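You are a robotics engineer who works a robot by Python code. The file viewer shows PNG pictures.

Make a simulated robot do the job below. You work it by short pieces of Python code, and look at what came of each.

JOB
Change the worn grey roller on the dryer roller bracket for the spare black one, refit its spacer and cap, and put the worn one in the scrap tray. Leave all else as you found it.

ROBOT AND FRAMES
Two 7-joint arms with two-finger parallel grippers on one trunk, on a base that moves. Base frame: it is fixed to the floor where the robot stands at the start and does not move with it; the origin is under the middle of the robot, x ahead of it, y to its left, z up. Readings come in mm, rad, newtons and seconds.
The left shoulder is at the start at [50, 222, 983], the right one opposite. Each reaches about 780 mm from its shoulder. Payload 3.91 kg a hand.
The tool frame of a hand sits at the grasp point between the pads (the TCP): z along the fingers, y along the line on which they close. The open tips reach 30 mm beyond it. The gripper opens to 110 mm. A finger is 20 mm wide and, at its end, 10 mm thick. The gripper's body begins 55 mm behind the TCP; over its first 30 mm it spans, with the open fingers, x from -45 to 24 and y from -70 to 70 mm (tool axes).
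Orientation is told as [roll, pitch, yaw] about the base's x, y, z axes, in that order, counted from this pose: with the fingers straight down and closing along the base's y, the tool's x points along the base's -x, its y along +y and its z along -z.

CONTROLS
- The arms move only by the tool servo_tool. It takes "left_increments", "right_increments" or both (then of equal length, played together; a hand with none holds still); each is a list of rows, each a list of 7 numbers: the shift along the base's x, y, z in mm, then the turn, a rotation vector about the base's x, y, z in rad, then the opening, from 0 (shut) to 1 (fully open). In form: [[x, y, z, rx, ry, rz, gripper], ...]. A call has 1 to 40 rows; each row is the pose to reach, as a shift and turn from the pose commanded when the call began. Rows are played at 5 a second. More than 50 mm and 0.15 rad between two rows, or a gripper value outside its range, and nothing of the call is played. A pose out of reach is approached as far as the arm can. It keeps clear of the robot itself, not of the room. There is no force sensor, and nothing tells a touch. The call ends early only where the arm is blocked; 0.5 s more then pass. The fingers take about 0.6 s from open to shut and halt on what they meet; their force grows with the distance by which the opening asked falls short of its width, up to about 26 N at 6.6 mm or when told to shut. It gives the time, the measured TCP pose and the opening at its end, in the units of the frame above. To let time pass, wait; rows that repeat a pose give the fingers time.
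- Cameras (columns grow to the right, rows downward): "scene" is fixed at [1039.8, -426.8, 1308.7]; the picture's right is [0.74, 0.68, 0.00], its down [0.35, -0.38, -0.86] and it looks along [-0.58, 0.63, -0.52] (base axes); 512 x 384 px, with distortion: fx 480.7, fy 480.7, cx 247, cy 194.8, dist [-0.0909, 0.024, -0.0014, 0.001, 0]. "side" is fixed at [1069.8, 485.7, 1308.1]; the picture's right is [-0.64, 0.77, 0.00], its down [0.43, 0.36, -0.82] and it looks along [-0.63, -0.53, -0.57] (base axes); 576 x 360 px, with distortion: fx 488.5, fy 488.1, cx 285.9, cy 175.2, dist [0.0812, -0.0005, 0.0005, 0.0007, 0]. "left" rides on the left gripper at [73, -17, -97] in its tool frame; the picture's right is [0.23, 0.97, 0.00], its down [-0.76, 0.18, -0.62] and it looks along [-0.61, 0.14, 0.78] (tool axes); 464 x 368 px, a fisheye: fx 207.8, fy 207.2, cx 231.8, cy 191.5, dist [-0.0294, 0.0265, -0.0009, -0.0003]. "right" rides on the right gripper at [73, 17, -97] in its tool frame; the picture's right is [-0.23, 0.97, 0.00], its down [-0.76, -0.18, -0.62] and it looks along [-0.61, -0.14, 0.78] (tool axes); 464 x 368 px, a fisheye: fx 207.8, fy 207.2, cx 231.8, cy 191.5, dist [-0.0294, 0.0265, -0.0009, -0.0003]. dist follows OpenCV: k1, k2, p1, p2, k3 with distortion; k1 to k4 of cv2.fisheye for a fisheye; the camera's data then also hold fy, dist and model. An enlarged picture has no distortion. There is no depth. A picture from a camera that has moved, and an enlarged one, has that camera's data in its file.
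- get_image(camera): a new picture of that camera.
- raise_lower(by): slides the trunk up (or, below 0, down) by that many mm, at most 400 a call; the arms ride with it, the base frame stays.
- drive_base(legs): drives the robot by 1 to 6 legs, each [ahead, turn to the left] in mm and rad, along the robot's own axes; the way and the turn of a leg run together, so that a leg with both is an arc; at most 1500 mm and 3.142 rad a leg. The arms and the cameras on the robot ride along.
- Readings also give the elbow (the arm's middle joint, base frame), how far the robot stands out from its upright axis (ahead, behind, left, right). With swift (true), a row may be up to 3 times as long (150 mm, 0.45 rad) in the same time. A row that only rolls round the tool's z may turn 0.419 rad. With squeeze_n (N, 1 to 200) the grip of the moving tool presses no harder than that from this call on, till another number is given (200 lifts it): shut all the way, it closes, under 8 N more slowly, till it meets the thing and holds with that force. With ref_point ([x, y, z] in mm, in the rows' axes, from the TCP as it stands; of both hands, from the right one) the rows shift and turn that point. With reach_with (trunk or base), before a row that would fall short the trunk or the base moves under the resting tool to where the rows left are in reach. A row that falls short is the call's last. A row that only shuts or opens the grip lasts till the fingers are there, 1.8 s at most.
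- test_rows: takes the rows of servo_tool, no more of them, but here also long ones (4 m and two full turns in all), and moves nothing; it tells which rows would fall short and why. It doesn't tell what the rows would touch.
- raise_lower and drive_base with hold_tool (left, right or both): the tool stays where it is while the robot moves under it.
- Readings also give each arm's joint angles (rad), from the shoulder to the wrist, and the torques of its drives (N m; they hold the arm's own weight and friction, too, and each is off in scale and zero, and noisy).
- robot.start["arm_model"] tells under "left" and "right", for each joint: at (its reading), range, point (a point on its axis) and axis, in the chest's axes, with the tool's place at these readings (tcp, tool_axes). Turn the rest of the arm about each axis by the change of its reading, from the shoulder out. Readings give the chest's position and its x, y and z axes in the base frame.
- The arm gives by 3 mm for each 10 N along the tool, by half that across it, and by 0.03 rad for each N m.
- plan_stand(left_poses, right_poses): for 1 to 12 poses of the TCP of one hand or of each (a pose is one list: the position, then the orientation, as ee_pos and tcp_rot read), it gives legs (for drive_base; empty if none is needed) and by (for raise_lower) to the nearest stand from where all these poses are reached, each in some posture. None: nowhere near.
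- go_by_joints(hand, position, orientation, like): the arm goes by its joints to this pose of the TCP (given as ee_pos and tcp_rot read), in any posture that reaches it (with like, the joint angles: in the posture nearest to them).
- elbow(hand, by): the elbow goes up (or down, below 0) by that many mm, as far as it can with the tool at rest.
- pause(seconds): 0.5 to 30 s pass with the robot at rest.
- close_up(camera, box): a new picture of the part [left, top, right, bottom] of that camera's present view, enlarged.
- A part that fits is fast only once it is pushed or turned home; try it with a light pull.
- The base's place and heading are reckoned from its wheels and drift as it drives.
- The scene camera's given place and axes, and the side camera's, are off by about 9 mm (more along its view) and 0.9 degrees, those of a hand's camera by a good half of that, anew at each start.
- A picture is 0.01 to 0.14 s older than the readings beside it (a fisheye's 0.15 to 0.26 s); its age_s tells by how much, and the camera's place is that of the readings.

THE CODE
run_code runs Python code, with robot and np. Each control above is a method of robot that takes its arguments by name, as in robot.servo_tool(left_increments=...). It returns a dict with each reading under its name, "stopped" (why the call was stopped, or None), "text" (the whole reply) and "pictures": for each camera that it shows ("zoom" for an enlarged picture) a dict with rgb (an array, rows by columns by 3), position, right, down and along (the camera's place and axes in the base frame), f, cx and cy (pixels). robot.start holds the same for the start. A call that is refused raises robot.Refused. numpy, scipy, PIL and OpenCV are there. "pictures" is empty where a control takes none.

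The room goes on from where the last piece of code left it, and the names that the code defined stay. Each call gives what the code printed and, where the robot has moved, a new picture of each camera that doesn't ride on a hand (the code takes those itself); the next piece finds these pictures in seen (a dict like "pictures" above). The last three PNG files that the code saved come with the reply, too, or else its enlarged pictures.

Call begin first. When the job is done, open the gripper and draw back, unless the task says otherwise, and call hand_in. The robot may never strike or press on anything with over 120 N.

Request:
begin()

```text
The code runs in /workdir/runs/start0.
time_s: 0.0
left_ee_pos: [405.1, 248.4, 1033.7]
left_tcp_rot: [-0.001, 0.0, 0.001]
left_opening: 110.1
left_joint angles: [2.119, 0.862, -1.508, 1.639, 1.991, -2.011, 0.885]
left_joint torques: [11.19, -3.0, 4.9, -1.58, 0.03, -0.01, 0.0]
left_elbow: [229.3, 434.8, 1093.2]
right_ee_pos: [441.7, -144.0, 1013.8]
right_tcp_rot: [-0.001, 0.0, 0.001]
right_opening: 109.9
right_joint angles: [1.909, 0.541, -1.316, 1.492, -1.288, 2.011, -2.089]
right_joint torques: [13.62, -1.39, 7.62, -1.69, 0.28, -0.06, -0.24]
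right_elbow: [298.3, -359.6, 1073.8]
trunk travel left (down, up): [-225.0, 257.0]
robot x, y, heading: [-3.1, 0.3, -0.0]
stands out: [489.0, 293.0, 499.0, 428.0]
chest position: [0.6, 0.3, 983.3]
chest axes: [[1.0, 0.0, 0.0], [0.0, 1.0, 0.0], [0.0, 0.0, 1.0]]
at 0 s; pictures: scene, side
```

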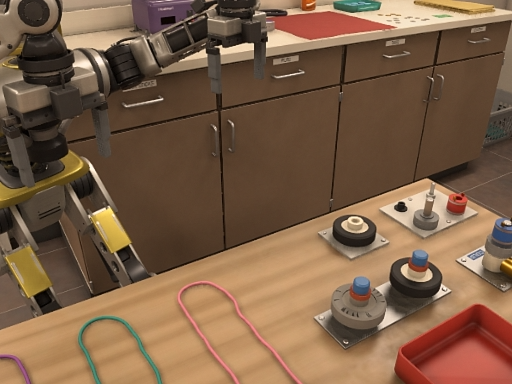

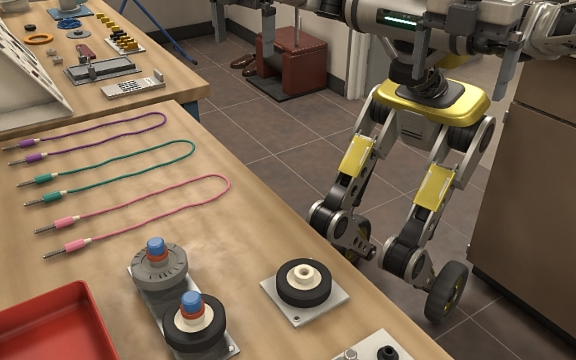

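```python
from PIL import Image
import cv2, json
def save(p,name,scale=1):
    im=Image.fromarray(p['rgb'])
    if scale!=1: im=im.resize((int(im.width*scale),int(im.height*scale)),Image.LANCZOS)
    im.save(name)
print(robot.start.keys())
print(robot.start['arm_model'])
z=robot.close_up(camera='scene',box=[300,170,512,384]);save(z['pictures']['zoom'],'a.png')
print({k:v for k,v in z['pictures']['zoom'].items() if k!='rgb'},z['pictures']['zoom']['rgb'].shape)
z=robot.close_up(camera='side',box=[100,210,360,360]);save(z['pictures']['zoom'],'b.png')
z=robot.get_image(camera='left');save(z['pictures']['left'],'c.png',2)
print({k:v for k,v in z['pictures']['left'].items() if k!='rgb'})
```

```text
dict_keys(['stopped', 'text', 'time_s', 'left_ee_pos', 'left_tcp_rot', 'left_opening', 'left_joint angles', 'left_joint torques', 'left_elbow', 'right_ee_pos', 'right_tcp_rot', 'right_opening', 'right_joint angles', 'right_joint torques', 'right_elbow', 'trunk travel left (down, up)', 'robot x, y, heading', 'stands out', 'chest position', 'chest axes', 'pictures', 'arm_model'])
{'left': {'at': [2.1197, 0.86202, -1.50727, 1.63886, 1.99142, -2.0101, 0.88453], 'range': [[-1.15192, 2.96706], [-0.40143, 2.56563], [-2.56563, 2.56563], [0.03491, 2.51327], [-2.86234, 2.86234], [-2.00713, 2.00713], [-3.00197, 3.00197]], 'point': [[50.0, 157.8, 0.0], [50.0, 222.2, 0.0], [99.6, 290.0, 30.3], [227.5, 435.2, 110.0], [292.3, 385.0, 156.6], [404.7, 247.9, 239.9], [404.7, 247.9, 184.9]], 'axis': [[0.0, -1.0, 0.0], [-0.5217, 0.0, 0.8531], [-0.5553, -0.7592, -0.3396], [0.5618, -0.0413, -0.8262], [-0.574, 0.6997, -0.4253], [-0.7732, -0.6342, 0.0002], [0.0001, 0.0002, 1.0]], 'slides': [False, False, False, False, False, False, False], 'tcp': [404.7, 247.9, 49.9], 'tool_axes': [[-1.0, -0.0008, 0.0001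], [-0.0008, 1.0, -0.0002], [-0.0001, -0.0002, -1.0]]}, 'right': {'at': [1.91009, 0.54088, -1.31528, 1.49243, -1.28753, 2.00992, -2.08864], 'range': [[-1.15192, 2.96706], [-0.40143, 2.56563], [-2.56563, 2.56563], [0.03491, 2.51327], [-2.86234, 2.86234], [-2.00713, 2.00713], [-3.00197, 3.00197]], 'point': [[50.0, -157.8, 0.0], [50.0, -222.2, 0.0], [122.2, -268.2, 25.5], [298.3, -358.9, 93.0], [355.1, -298.0, 137.2], [442.8, -143.9, 220.5], [442.8, -143.9, 165.5]], 'axis': [[0.0, -1.0, 0.0], [0.3328, 0.0, -0.943], [0.8083, -0.515, 0.2853], [-0.4447, -0.2166, 0.8691], [0.4478, 0.7866, 0.4252], [-0.8691, 0.4947, 0.0001], [-0.0001, 0.0001, -1.0]], 'slides': [False, False, False, False, False, False, False], 'tcp': [442.7, -143.9, 30.5], 'tool_axes': [[-1.0, -0.0002, 0.0001], [-0.0002, 1.0, 0.0001], [-0.0001, 0.0001, -1.0]]}}
{'position': array([1039.8, -426.8, 1308.7]), 'right': array([0.7372, 0.6757, 0.    ]), 'down': array([ 0.3491, -0.3809, -0.8562]), 'along': array([-0.5785,  0.6312, -0.5167]), 'f': 829.5, 'cx': 32.9, 'cy': 43.5, 'age_s': 0.075} (384, 512, 3)
{'position': array([ 331.8,  230.7, 1130.2]), 'right': array([-2.273e-01,  9.739e-01, -3.000e-04]), 'down': array([0.7615, 0.1778, 0.6234]), 'along': array([ 0.6071,  0.1415, -0.782 ]), 'f': 207.8, 'cx': 231.8, 'cy': 191.5, 'fy': 207.2, 'dist': array([-0.0294,  0.0265, -0.0009, -0.0003]), 'model': 'fisheye', 'age_s': 0.191}
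at 0 s; pictures: a.png, b.png, c.png
```

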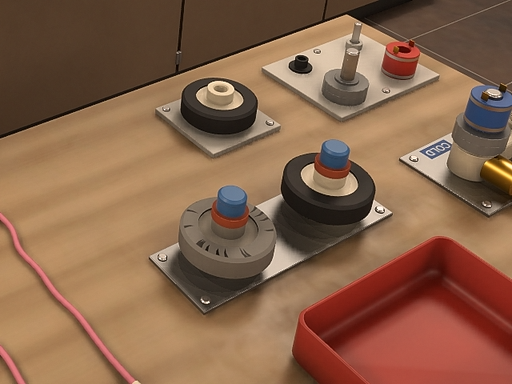

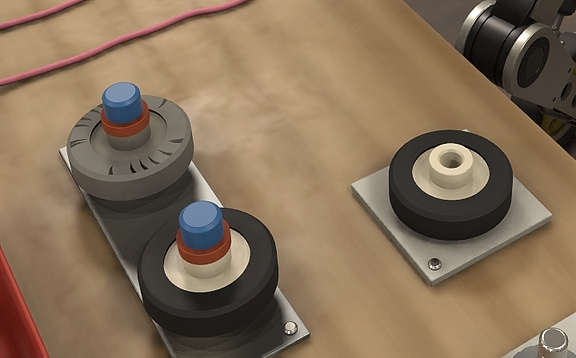

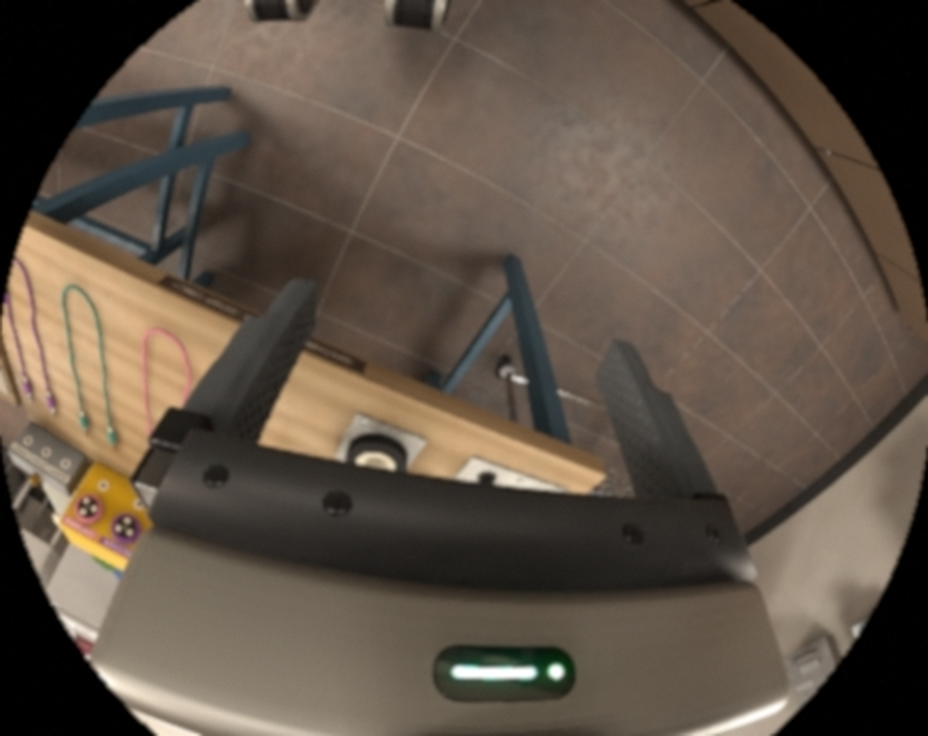

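```python
Z={}
Z['s1']=robot.close_up(camera='scene',box=[315,268,400,332])['pictures']['zoom'];save(Z['s1'],'a.png',2)
Z['d1']=robot.close_up(camera='side',box=[112,232,208,292])['pictures']['zoom'];save(Z['d1'],'b.png',2)
Z['d2']=robot.close_up(camera='side',box=[254,252,366,322])['pictures']['zoom'];save(Z['d2'],'c.png',2)
for k in Z: print(k,{a:b for a,b in Z[k].items() if a!='rgb'},Z[k]['rgb'].shape)
```

```text
s1 {'position': array([1039.8, -426.8, 1308.7]), 'right': array([0.7372, 0.6757, 0.    ]), 'down': array([ 0.3491, -0.3809, -0.8562]), 'along': array([-0.5785,  0.6312, -0.5167]), 'f': 2796.1, 'cx': -394.8, 'cy': -428.0, 'age_s': 0.075} (384, 512, 3)
d1 {'position': array([1069.8,  485.7, 1308.1]), 'right': array([-0.6417,  0.7669,  0.    ]), 'down': array([ 0.4346,  0.3636, -0.824 ]), 'along': array([-0.6319, -0.5288, -0.5666]), 'f': 2921.4, 'cx': 1034.1, 'cy': -336.3, 'age_s': 0.093} (358, 576, 3)
d2 {'position': array([1069.8,  485.7, 1308.1]), 'right': array([-0.6417,  0.7669,  0.    ]), 'down': array([ 0.4346,  0.3636, -0.824 ]), 'along': array([-0.6319, -0.5288, -0.5666]), 'f': 2521.1, 'cx': 164.4, 'cy': -394.6, 'age_s': 0.093} (358, 576, 3)
at 0 s; pictures: a.png, b.png, c.png
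```

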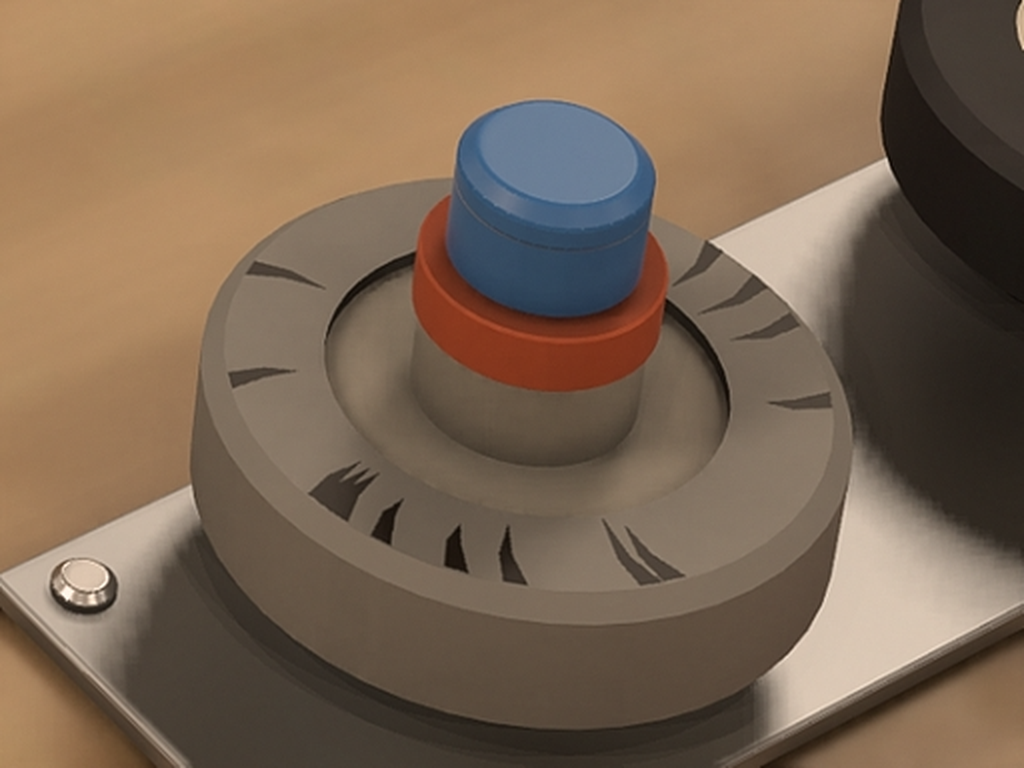

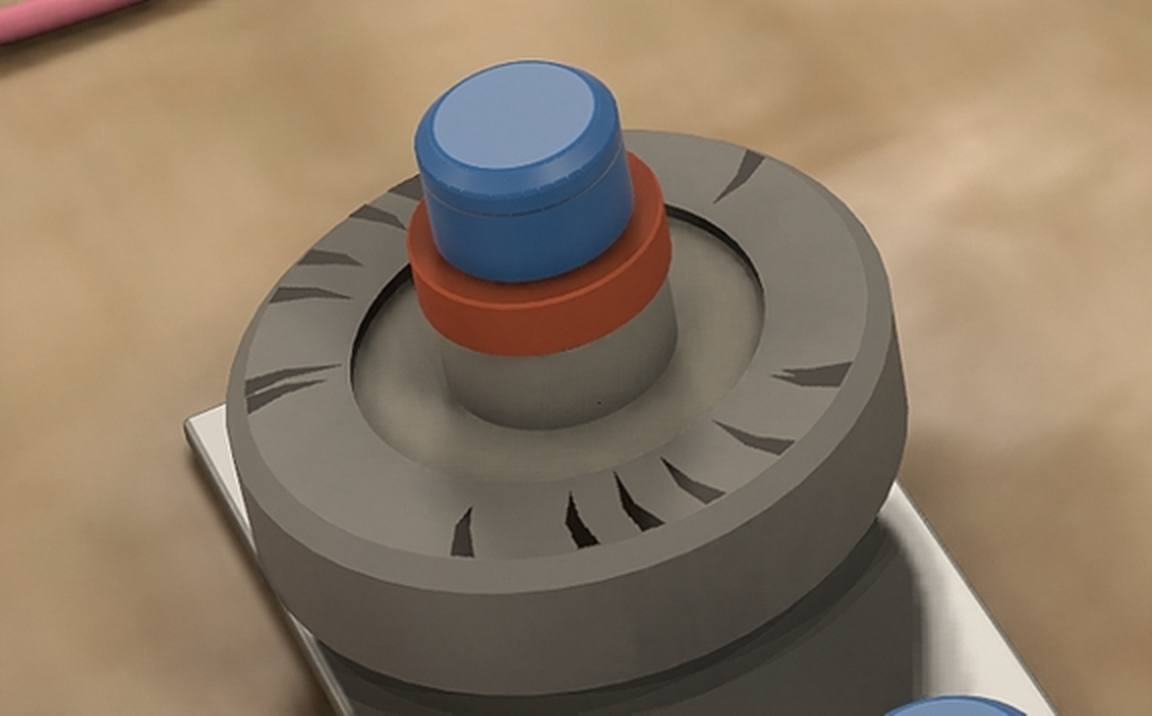

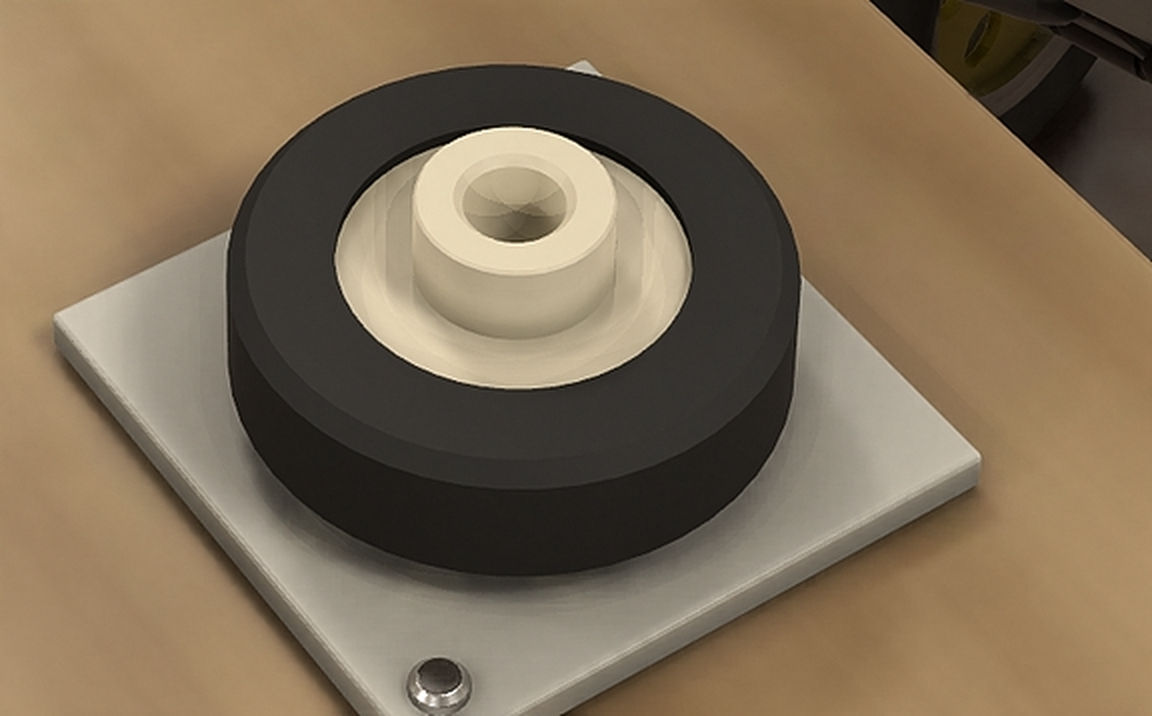

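```python
from scipy.spatial.transform import Rotation as Rot
from scipy.optimize import least_squares
def Rm(p): return np.array([p['right'],p['down'],p['along']])
def ray(p,u,v):
    K=np.array([[p['f'],0,p['cx']],[0,p.get('fy',p['f']),p['cy']],[0,0,1.]])
    pt=np.array([[[u,v]]],float)
    if p.get('model')=='fisheye': n=cv2.fisheye.undistortPoints(pt,K,np.array(p['dist'],float))[0,0]
    elif p.get('dist') is not None: n=cv2.undistortPoints(pt,K,np.array(p['dist'],float))[0,0]
    else: n=np.array([(u-p['cx'])/p['f'],(v-p['cy'])/p.get('fy',p['f'])])
    d=Rm(p).T@np.array([n[0],n[1],1]); return np.array(p['position'],float),d/np.linalg.norm(d)
def proj(p,X):
    X=np.atleast_2d(np.array(X,float)); c=(X-p['position'])@Rm(p).T
    K=np.array([[p['f'],0,p['cx']],[0,p.get('fy',p['f']),p['cy']],[0,0,1.]])
    if p.get('model')=='fisheye': return cv2.fisheye.projectPoints(c[None],np.zeros(3),np.zeros(3),K,np.array(p['dist'],float))[0][0]
    if p.get('dist') is not None: return cv2.projectPoints(c,np.zeros(3),np.zeros(3),K,np.array(p['dist'],float))[0][:,0]
    return c[:,:2]/c[:,2:]*[K[0,0],K[1,1]]+[K[0,2],K[1,2]]
def tri(rays):
    A=np.zeros((3,3));b=np.zeros(3)
    for o,d in rays:
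        M=np.eye(3)-np.outer(d,d);A+=M;b+=M@o
    X=np.linalg.solve(A,b)
    return X,[float(np.linalg.norm(np.cross(X-o,d))) for o,d in rays]
def onz(r,z):
    o,d=r; return o+d*(z-o[2])/d[2]
np.set_printoptions(precision=2,suppress=True,linewidth=160)
print('cap',tri([ray(Z['s1'],556/2,152/2),ray(Z['d1'],513/2,116/2)]))
Z['s0']=robot.close_up(camera='scene',box=[300,170,512,384])['pictures']['zoom']
Z['d0']=robot.close_up(camera='side',box=[100,210,360,360])['pictures']['zoom']
print('cap2',tri([ray(Z['s0'],335,147),ray(Z['d0'],200,213)]))
print('spare',tri([ray(Z['s0'],220,88),ray(Z['d2'],515/2,198/2)]))
print('plate c',tri([ray(Z['s0'],281,126),ray(Z['d0'],433,282)]))
print('plate c',tri([ray(Z['s0'],214,154),ray(Z['d0'],352,187)]))
print('plate c',tri([ray(Z['s0'],205,311),ray(Z['d0'],59,150)]))
print('plate c',tri([ray(Z['s0'],380,209),ray(Z['d0'],290,327)]))
z=robot.close_up(camera='scene',box=[315,200,400,264])['pictures']['zoom'];save(z,'a.png',2);Z['s2']=z
z=robot.close_up(camera='scene',box=[380,280,512,384])['pictures']['zoom'];save(z,'b.png',2)
z=robot.get_image(camera='right');save(z['pictures']['right'],'c.png',2)
```

```text
cap (array([815.33,  47.37, 871.91]), [3.879012642235167, 3.879012642235256])
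cap2 (array([848.58, 155.14, 873.69]), [4.906882731346251, 4.906882731346296])
spare (array([708.04, 211.18, 840.64]), [3.624190030608175, 3.6241900306079846])
plate c (array([763.65, 241.54, 805.91]), [5.367834810523839, 5.367834810523794])
plate c (array([738.19, 158.  , 804.46]), [4.3029883005539, 4.302988300554048])
plate c (array([834.02,  -9.8 , 801.22]), [5.078737083830528, 5.078737083830485])
plate c (array([862.36, 203.38, 805.48]), [29.881045854200007, 29.881045854200064])
at 0 s; pictures: a.png, b.png, c.png
```

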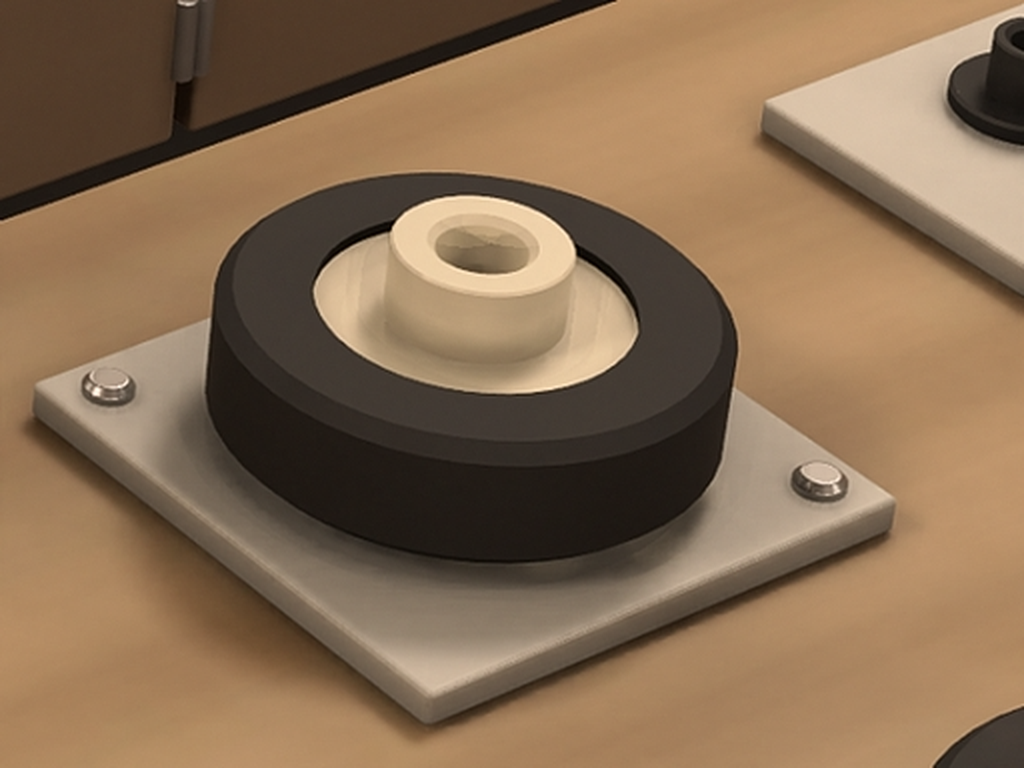

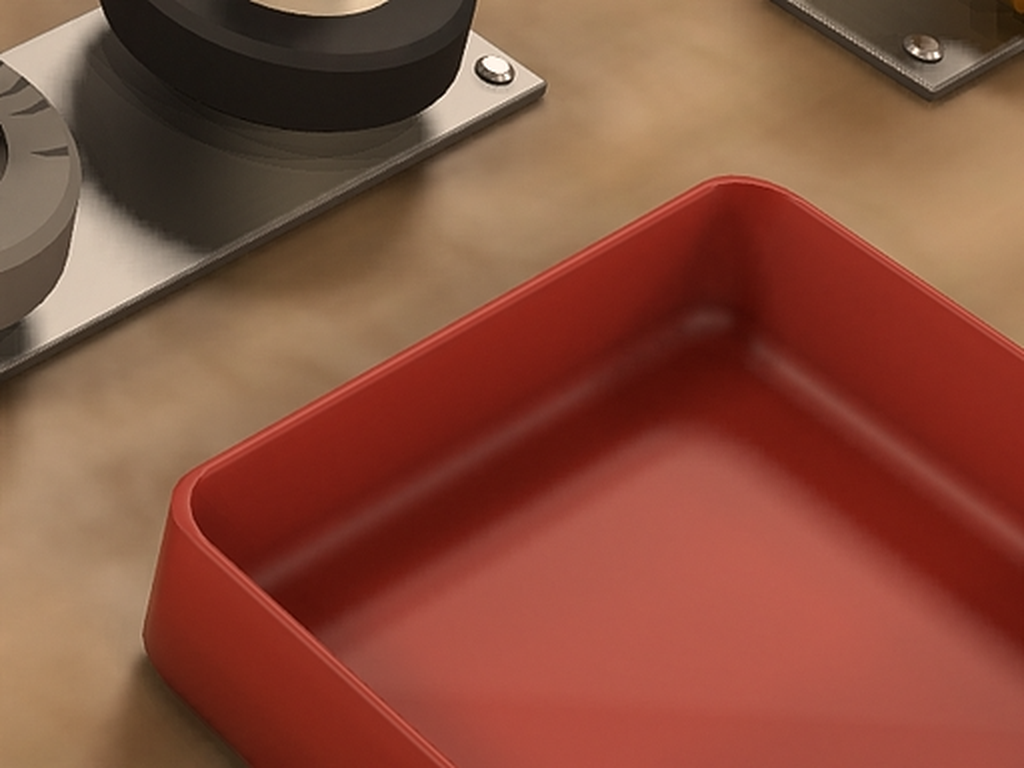

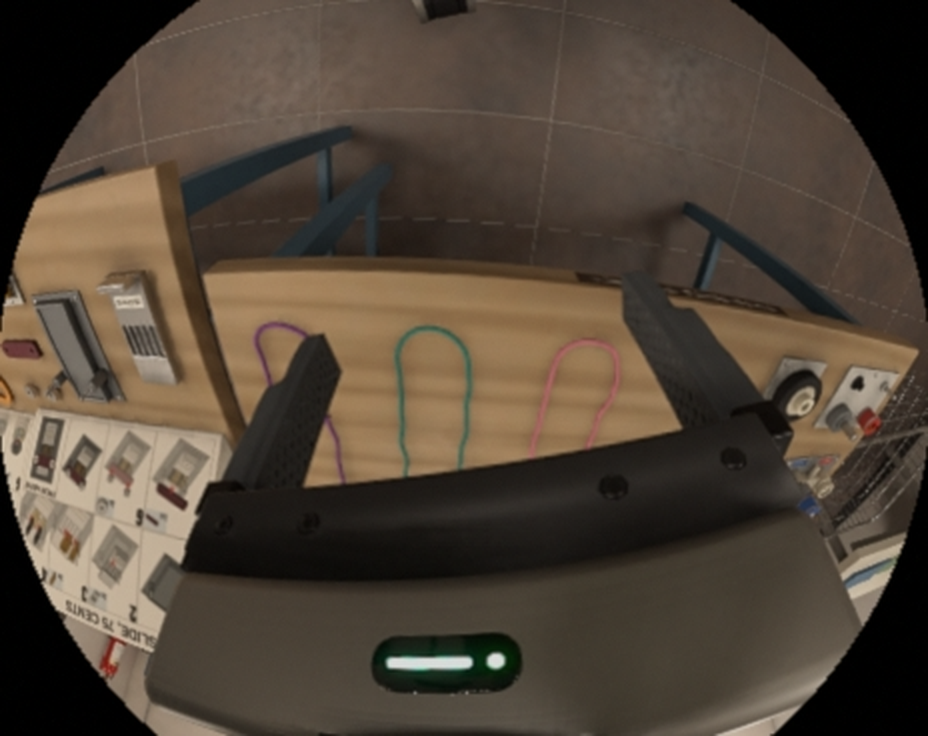

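```python
S=robot.get_image(camera='scene')['pictures']['scene'];D=robot.get_image(camera='side')['pictures']['side']
print({a:b for a,b in S.items() if a!='rgb'})
for n,(u,v) in dict(e1=(0,328),e2=(200,261),e3=(427,180),corner2=(505,216)).items(): print(n,onz(ray(S,u,v),800))
for n,(u,v) in dict(e1=(173,100),e2=(300,218),e3=(452,358)).items(): print(n,onz(ray(D,u,v),800))
for n,(u,v) in dict(t1=(397,352),t2=(477,305),t3=(511,325),t4=(440,383)).items(): print(n,onz(ray(S,u,v),835))
print('tray',tri([ray(S,399,349),ray(D,82,281)]))
for n,(u,v) in dict(t1=(82,281),t2=(0,309),t3=(121,359)).items(): print(n,onz(ray(D,u,v),835))
for n,(u,v) in dict(pink1=(180,295),pink2=(215,283),pink3=(245,318),pink4=(298,382)).items(): print(n,onz(ray(S,u,v),800))
poses=[[815,47,850,0,0,0],[815,47,960,0,0,0],[708,211,830,0,0,0],[708,211,950,0,0,0],[960,80,850,0,0,0],[960,80,950,0,0,0]]
r=robot.plan_stand(left_poses=poses);print(r['text'])
r=robot.plan_stand(right_poses=poses);print(r['text'])
r=robot.plan_stand(left_poses=poses[:4]);print(r['text'])
```

```text
{'position': array([1039.8, -426.8, 1308.7]), 'right': array([0.74, 0.68, 0.  ]), 'down': array([ 0.35, -0.38, -0.86]), 'along': array([-0.58,  0.63, -0.52]), 'f': 480.7, 'cx': 247.0, 'cy': 194.8, 'fy': 480.7, 'dist': array([-0.09,  0.02, -0.  ,  0.  ,  0.  ]), 'model': 'radial', 'age_s': 0.075}
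e1 [ 459.2  -317.92  800.  ]
e2 [557.08 -16.44 800.  ]
e3 [718.02 506.05 800.  ]
corner2 [895.92 475.09 800.  ]
e1 [ 434.02 -392.16  800.  ]
e2 [582.75 108.01 800.  ]
e3 [668.54 403.77 800.  ]
t1 [905.25  -2.34 835.  ]
t2 [950.79 148.77 835.  ]
t3 [1000.64  141.24  835.  ]
t4 [966.43 -11.07 835.  ]
tray (array([900.59,   2.21, 838.45]), [5.031607535491721, 5.031607535491574])
t1 [893.95  -2.75 835.  ]
t2 [978.17 -36.9  835.  ]
t3 [929.09 133.32 835.  ]
pink1 [595.18 -93.43 800.  ]
pink2 [614.83 -37.78 800.  ]
pink3 [700.85 -61.32 800.  ]
pink4 [825.16 -97.92 800.  ]
legs: [[300.0, 0.0], [0.0, -1.047]]
by: 0.0
legs: [[0.0, 0.464], [503.1, 0.0], [0.0, -0.464]]
by: 100.0
legs: [[375.0, 0.0]]
by: 0.0
at 0 s; pictures: scene, side
```

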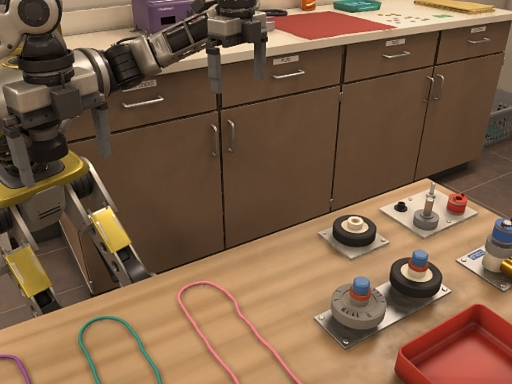

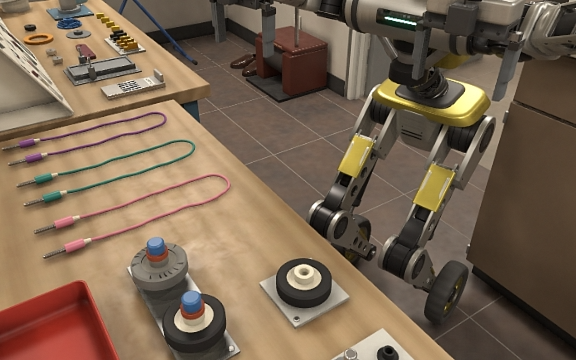

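```python
Z['b1']=robot.close_up(camera='scene',box=[0,60,300,330])['pictures']['zoom'];save(Z['b1'],'a.png',2)
Z['b2']=robot.close_up(camera='side',box=[270,0,576,330])['pictures']['zoom'];save(Z['b2'],'b.png',2)
z=robot.close_up(camera='left',box=[0,20,320,260])['pictures']['zoom'];save(z,'c.png',2);Z['b3']=z
```

```text
at 0 s; pictures: a.png, b.png, c.png
```

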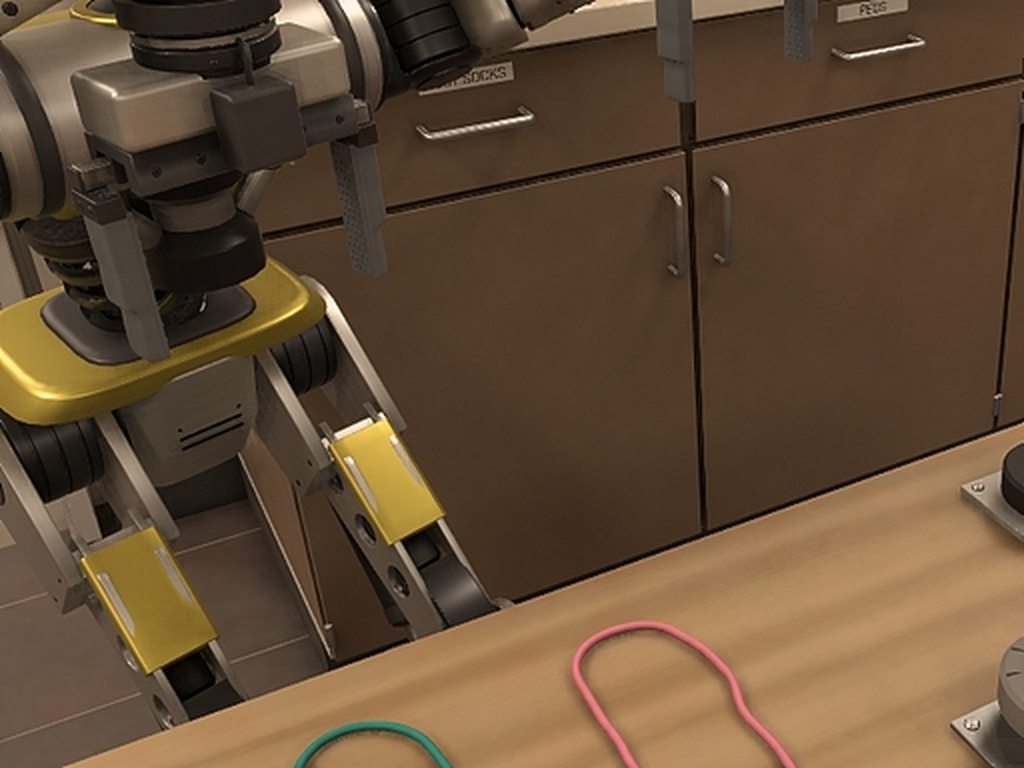

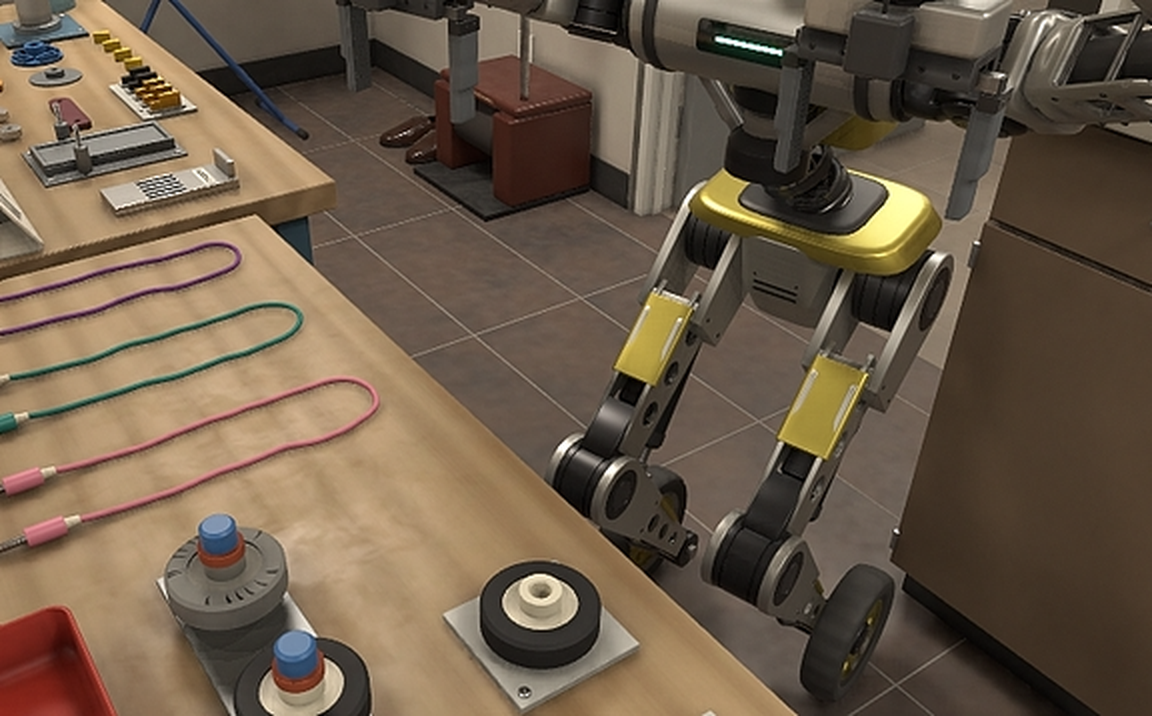

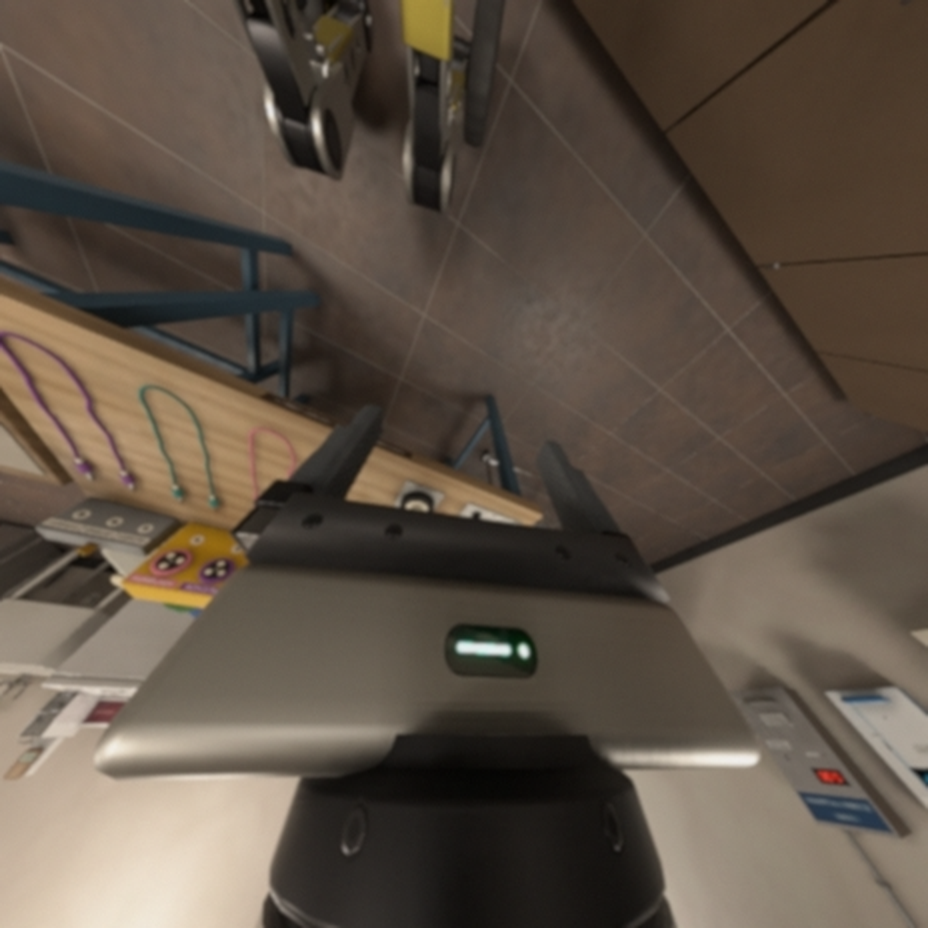

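```python
print({a:b for a,b in Z['b3'].items() if a!='rgb'})
print('thigh low',tri([ray(Z['b1'],446/2,514/2),ray(Z['b2'],826/2,458/2)]))
print('thigh up',tri([ray(Z['b1'],387/2,417/2),ray(Z['b2'],867/2,372/2)]))
print('vent',tri([ray(Z['b1'],240/2,418/2),ray(Z['b2'],796/2,296/2)]))
print('waist',tri([ray(Z['b1'],215/2,265/2),ray(Z['b2'],745/2,165/2)]))
print('plate',tri([ray(Z['b1'],300/2,318/2),ray(Z['b2'],870/2,268/2)]))
for n,(u,v) in dict(footL=(490,397),footR=(318,298),footR2=(290,247)).items(): print(n,onz(ray(Z['b3'],u/2,v/2),0))
```

```text
{'position': array([ 331.8,  230.7, 1130.2]), 'right': array([-0.23,  0.97, -0.  ]), 'down': array([0.76, 0.18, 0.62]), 'along': array([ 0.61,  0.14, -0.78]), 'f': 108.2, 'cx': 231.8, 'cy': 231.8, 'age_s': 0.191}
thigh low (array([ 74.83, 146.64, 513.96]), [8.06603469973065, 8.066034699730688])
thigh up (array([ -5.33, 145.56, 594.71]), [7.248842155916538, 7.248842155916678])
vent (array([-56.82,  21.68, 629.49]), [6.967581254530167, 6.967581254530171])
waist (array([ 56.93, -14.33, 837.17]), [1.75303800625371, 1.7530380062539264])
plate (array([-61.56, 104.42, 699.83]), [3.405419158880454, 3.405419158880442])
footL [732.18 469.29   0.  ]
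footR [ 490.98 -352.72    0.  ]
footR2 [ 353.7  -426.76    0.  ]
at 0 s; pictures: none, as the robot has not moved
```

```python
r=robot.raise_lower(by=100);print(r['text'])
r=robot.drive_base(legs=[[0,0.093],[330,0],[0,-0.397]]);print(r['text'])
```

```text
time_s: 1.8
left_ee_pos: [403.9, 247.9, 1131.0]
left_tcp_rot: [-0.001, 0.0, 0.003]
left_opening: 110.1
left_joint angles: [2.121, 0.862, -1.508, 1.641, 1.991, -2.009, 0.885]
left_joint torques: [11.7, -3.49, 5.23, -1.82, 0.13, -0.1, -0.03]
left_elbow: [229.1, 435.4, 1192.7]
right_ee_pos: [442.6, -143.8, 1112.2]
right_tcp_rot: [-0.001, 0.0, 0.001]
right_opening: 109.9
right_joint angles: [1.909, 0.541, -1.316, 1.494, -1.288, 2.009, -2.087]
right_joint torques: [13.9, -1.66, 7.71, -1.61, 0.38, 0.07, -0.29]
right_elbow: [296.9, -357.3, 1174.9]
trunk travel left (down, up): [-325.0, 157.0]
robot x, y, heading: [-3.1, 0.3, -0.0]
stands out: [489.0, 293.0, 499.0, 428.0]
chest position: [-0.3, -0.1, 1081.8]
chest axes: [[1.0, 0.0, -0.0001], [0.0, 1.0, 0.0], [0.0001, 0.0, 1.0]]
time_s: 6.0
left_ee_pos: [789.6, 140.7, 1133.1]
left_tcp_rot: [0.0, 0.0, -0.316]
left_opening: 110.1
left_joint angles: [2.121, 0.86, -1.508, 1.637, 1.991, -2.011, 0.885]
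left_joint torques: [11.12, -2.65, 4.92, -1.48, 0.05, 0.03, 0.02]
left_elbow: [680.6, 372.1, 1193.0]
right_ee_pos: [704.8, -243.7, 1112.7]
right_tcp_rot: [0.0, 0.001, -0.312]
right_opening: 109.9
right_joint angles: [1.909, 0.541, -1.314, 1.491, -1.288, 2.011, -2.089]
right_joint torques: [14.12, -0.61, 7.68, -1.33, 0.34, 0.05, -0.24]
right_elbow: [499.6, -404.4, 1174.1]
trunk travel left (down, up): [-324.0, 158.0]
robot x, y, heading: [325.8, 30.5, -0.314]
stands out: [489.0, 293.0, 499.0, 428.0]
chest position: [329.4, 29.6, 1082.7]
chest axes: [[0.951, -0.3093, 0.0], [0.3093, 0.951, 0.0001], [-0.0001, -0.0001, 1.0]]
at 6 s; pictures: scene, side
```

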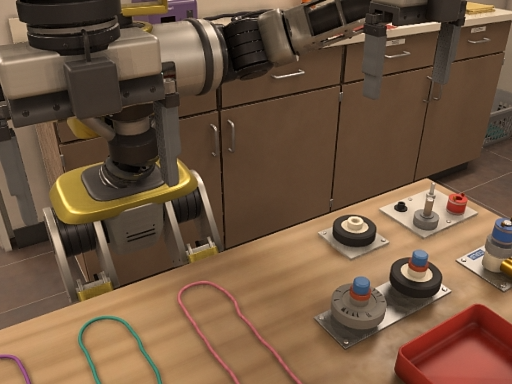

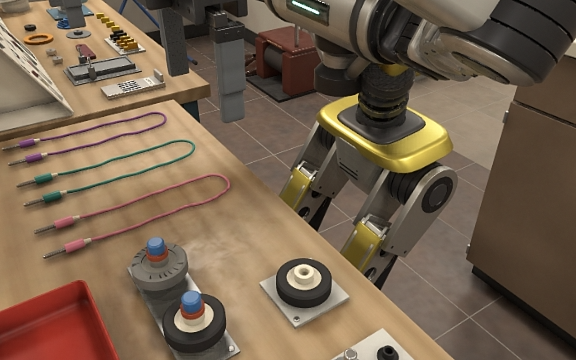

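```python
R0=np.diag([-1.,1,-1])
def Rof(rpy): return Rot.from_euler('xyz',rpy).as_matrix()@R0
last=r
cmd={h:dict(p=np.array(r[h+'_ee_pos'],float),R=Rof(r[h+'_tcp_rot']),g=1.0) for h in('left','right')}
def rows_to(h,p=None,rpy=None,g=None,step=25,astep=0.12,hold=1):
    c=cmd[h]
    p=c['p'] if p is None else np.array(p,float)
    R=c['R'] if rpy is None else Rof(rpy)
    g=c['g'] if g is None else g
    dp=p-c['p'];rv=Rot.from_matrix(R@c['R'].T).as_rotvec()
    n=int(max(1,np.ceil(np.linalg.norm(dp)/step),np.ceil(np.linalg.norm(rv)/astep)))
    rows=[list(dp*k/n)+list(rv*k/n)+[g] for k in range(1,n+1)]
    rows+= [rows[-1]]*hold
    return [[float(x) for x in r_] for r_ in rows],p,R,g
def mv(p=None,rpy=None,g=None,step=25,astep=0.12,hold=1,h='left',quiet=False,**kw):
    global last
    rows,p,R,g=rows_to(h,p,rpy,g,step,astep,hold)
    assert len(rows)<=40,len(rows)
    r=robot.servo_tool(**{h+'_increments':rows},**kw)
    last=r
    cmd[h].update(p=p.copy(),R=R,g=g)
    if r['stopped']: print('STOPPED',r['stopped'],r['text'])
    if not quiet: print('t',r['time_s'],'cmd',p,'meas',r[h+'_ee_pos'],r[h+'_tcp_rot'],'open',r[h+'_opening'],'chest',r['chest position'])
    return r
def dm(d,h='left',**kw): return mv(cmd[h]['p']+np.array(d,float),h=h,**kw)
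def zoom(cam,X,w=86):
    p={'scene':S,'side':D}[cam]
    u,v=proj(p,X)[0];H,W=p['rgb'].shape[:2];hh=w*H/W
    u=np.clip(u,w/2,W-w/2);v=np.clip(v,hh/2,H-hh/2)
    return robot.close_up(camera=cam,box=[float(u-w/2),float(v-hh/2),float(u+w/2),float(v+hh/2)])['pictures']['zoom']
YAW=-1.875
rows,_,_,_=rows_to('left',[730,50,960],[0,0,YAW])
print(robot.test_rows(left_increments=rows)['text'])
```

```text
every row is in reach
at 6 s; pictures: scene, side
```

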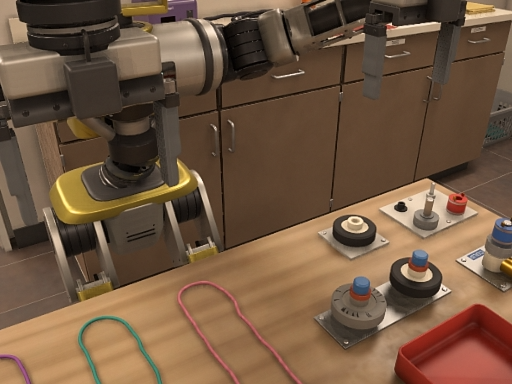

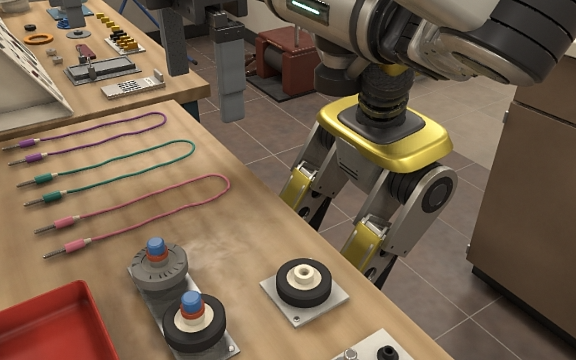

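```python
r=mv([730,50,960],[0,0,YAW],g=0.3);print(r['text'])
tip=np.array(r['left_ee_pos'])+[0,0,-20]
a=zoom('scene',tip);b=zoom('side',tip,96);save(a,'a.png',2);save(b,'b.png',2)
save(robot.get_image(camera='left')['pictures']['left'],'c.png',2)
```

```text
t 9.1 cmd [730.  50. 960.] meas [729.9, 50.4, 959.6] [0.002, 0.003, -1.874] open 33.1 chest [328.5, 29.8, 1080.3]
time_s: 9.1
left_ee_pos: [729.9, 50.4, 959.6]
left_tcp_rot: [0.002, 0.003, -1.874]
left_opening: 33.1
left_joint angles: [1.826, 0.757, -1.627, 2.035, 1.787, -1.599, -0.284]
left_joint torques: [11.69, -0.67, 5.63, -0.78, 0.05, 0.05, 0.06]
left_elbow: [713.5, 334.7, 1140.8]
right_ee_pos: [704.6, -243.5, 1113.0]
right_tcp_rot: [0.0, 0.001, -0.312]
right_opening: 109.9
right_joint angles: [1.913, 0.539, -1.314, 1.487, -1.286, 2.014, -2.091]
right_joint torques: [13.12, -0.96, 7.35, -1.86, 0.2, -0.05, -0.2]
right_elbow: [499.6, -404.4, 1174.1]
left joints allow a turn about the tool's z of: [2.618, -3.316]
trunk travel left (down, up): [-324.0, 158.0]
robot x, y, heading: [325.8, 30.5, -0.314]
stands out: [489.0, 293.0, 472.0, 428.0]
chest position: [328.5, 29.8, 1080.3]
chest axes: [[0.9509, -0.3096, 0.0001], [0.3096, 0.9509, -0.0001], [-0.0001, 0.0002, 1.0]]
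at 9 s; pictures: scene, side, a.png, b.png, c.png
```

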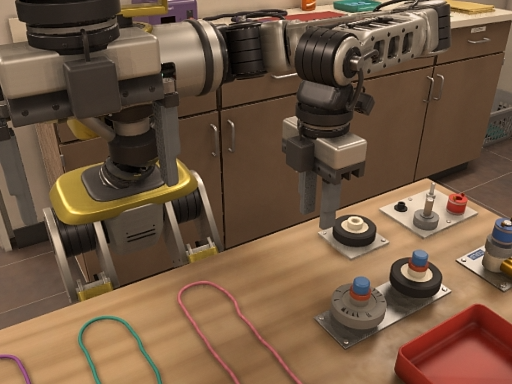

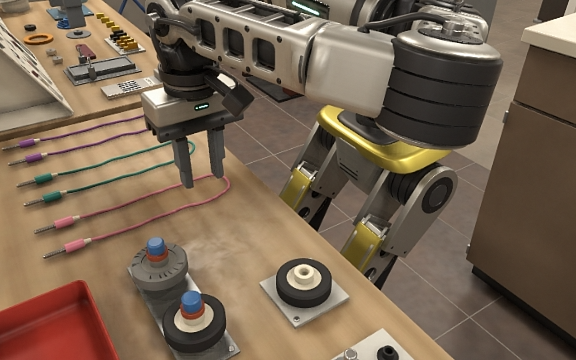

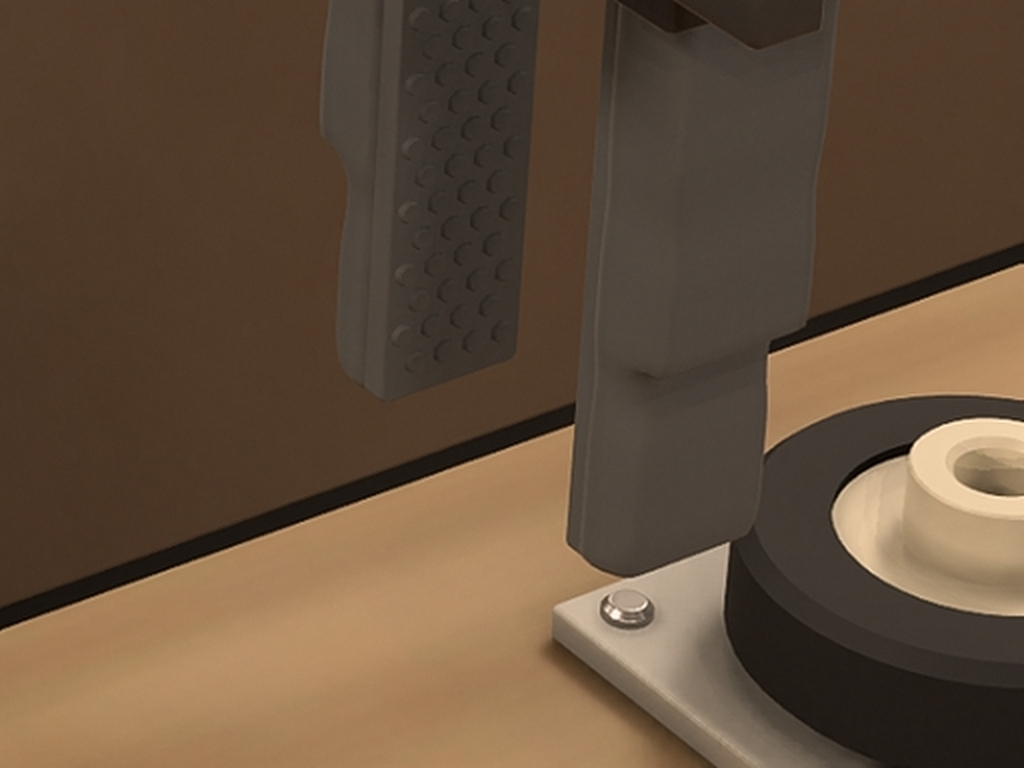

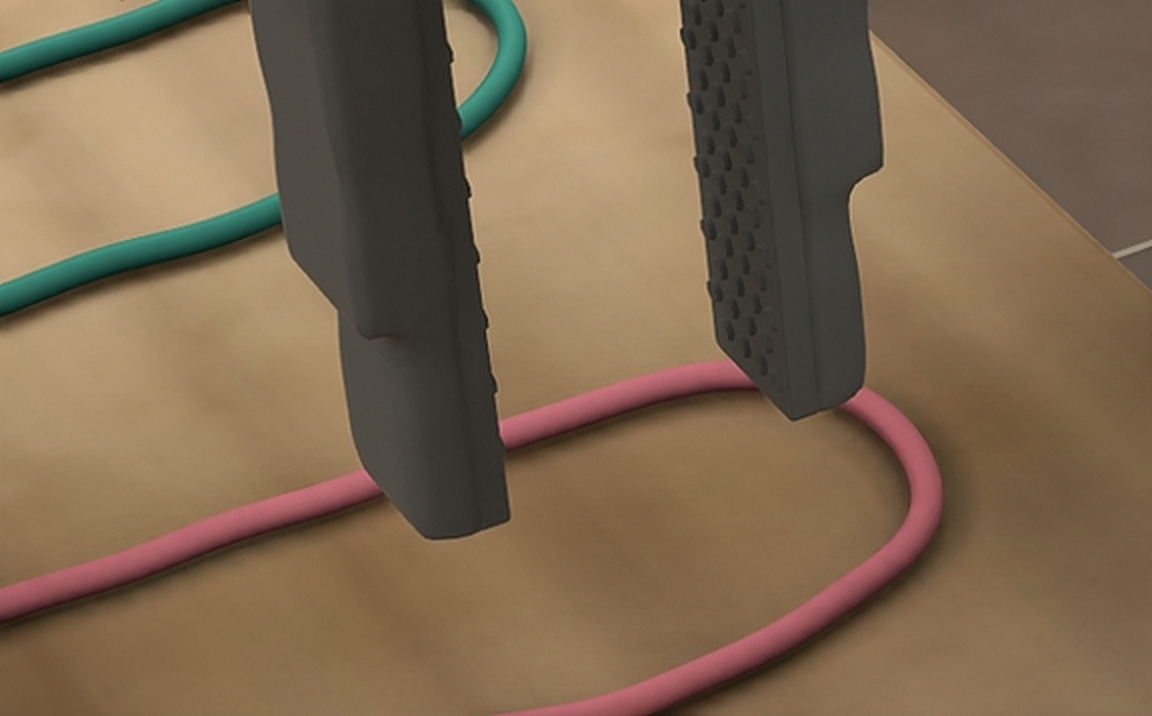

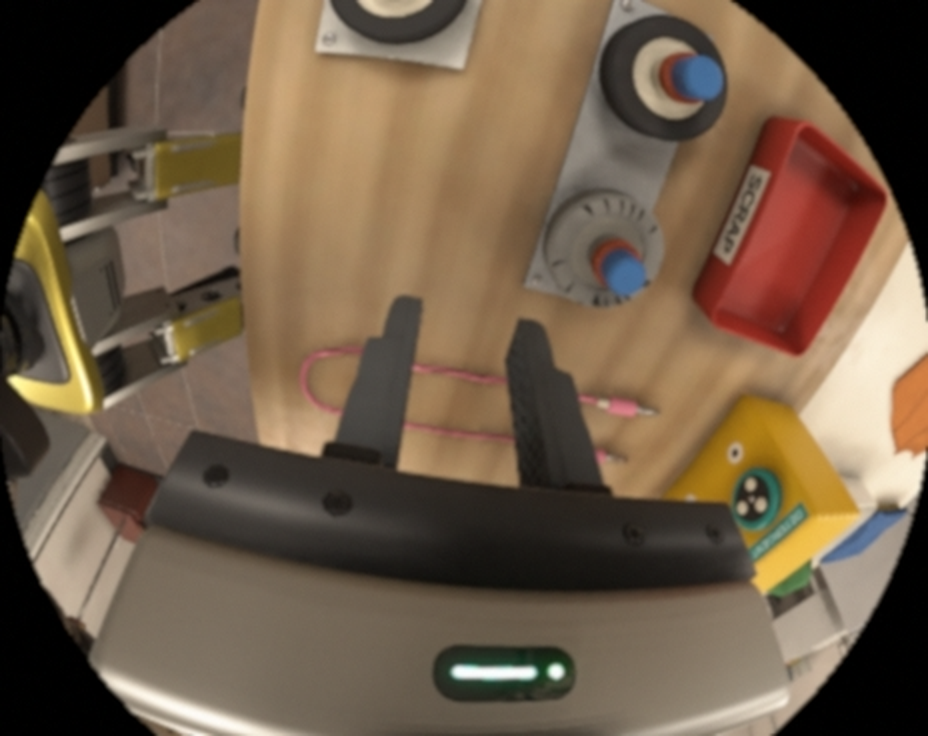

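```python
def pose(r,h='left'): return np.array(r[h+'_ee_pos'],float),Rof(r[h+'_tcp_rot']),r[h+'_opening']
obs=[]
def addobs(cam,pic,ps,pts):
    for (sx,sy),(u,v) in pts.items(): obs.append((cam,{k:w for k,w in pic.items() if k!='rgb'},ps,sx,sy,u/2,v/2))
ps=pose(last)
addobs('scene',a,ps,{(-1,-1):(386,401),(1,-1):(516,358),(-1,1):(568,541)})
addobs('side',b,ps,{(1,1):(510,519),(1,-1):(794,420),(-1,-1):(718,347)})
def corner(ps,sx,sy,e=0,hw=10,L=30): return ps[0]+ps[1]@np.array([sx*hw,sy*(ps[2]/2+e),L])
for o in obs: print(o[0],o[3],o[4],proj(o[1],corner(o[2],o[3],o[4]))[0]*2,o[5]*2,o[6]*2)
print(tri([ray(a,386/2,401/2),ray(b,718/2,347/2)]),corner(ps,-1,-1))
print(tri([ray(a,516/2,358/2),ray(b,794/2,420/2)]),corner(ps,1,-1))
r=mv([700,30,865]);ps=pose(r)
tip=ps[0]+[0,0,-20]
a=zoom('scene',tip);b=zoom('side',tip,96);save(a,'a.png',2);save(b,'b.png',2)
```

```text
scene -1 -1 [354.45 409.3 ] 386.0 401.0
scene 1 -1 [488.47 363.26] 516.0 358.0
scene -1 1 [521.41 545.51] 568.0 541.0
side 1 1 [484.02 521.31] 510.0 519.0
side 1 -1 [755.43 428.99] 794.0 420.0
side -1 -1 [679.42 345.82] 718.0 347.0
(array([711.03,  50.96, 929.81]), [1.6295366672459182, 1.6295366672461518]) [711.2   45.87 929.54]
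(array([716.74,  69.24, 930.27]), [2.151425616610788, 2.1514256166108385]) [717.17  64.95 929.6 ]
t 10.6 cmd [700.  30. 865.] meas [699.7, 29.0, 863.9] [0.003, 0.003, -1.872] open 33.1 chest [329.9, 31.1, 1082.1]
at 11 s; pictures: scene, side, a.png, b.png
```

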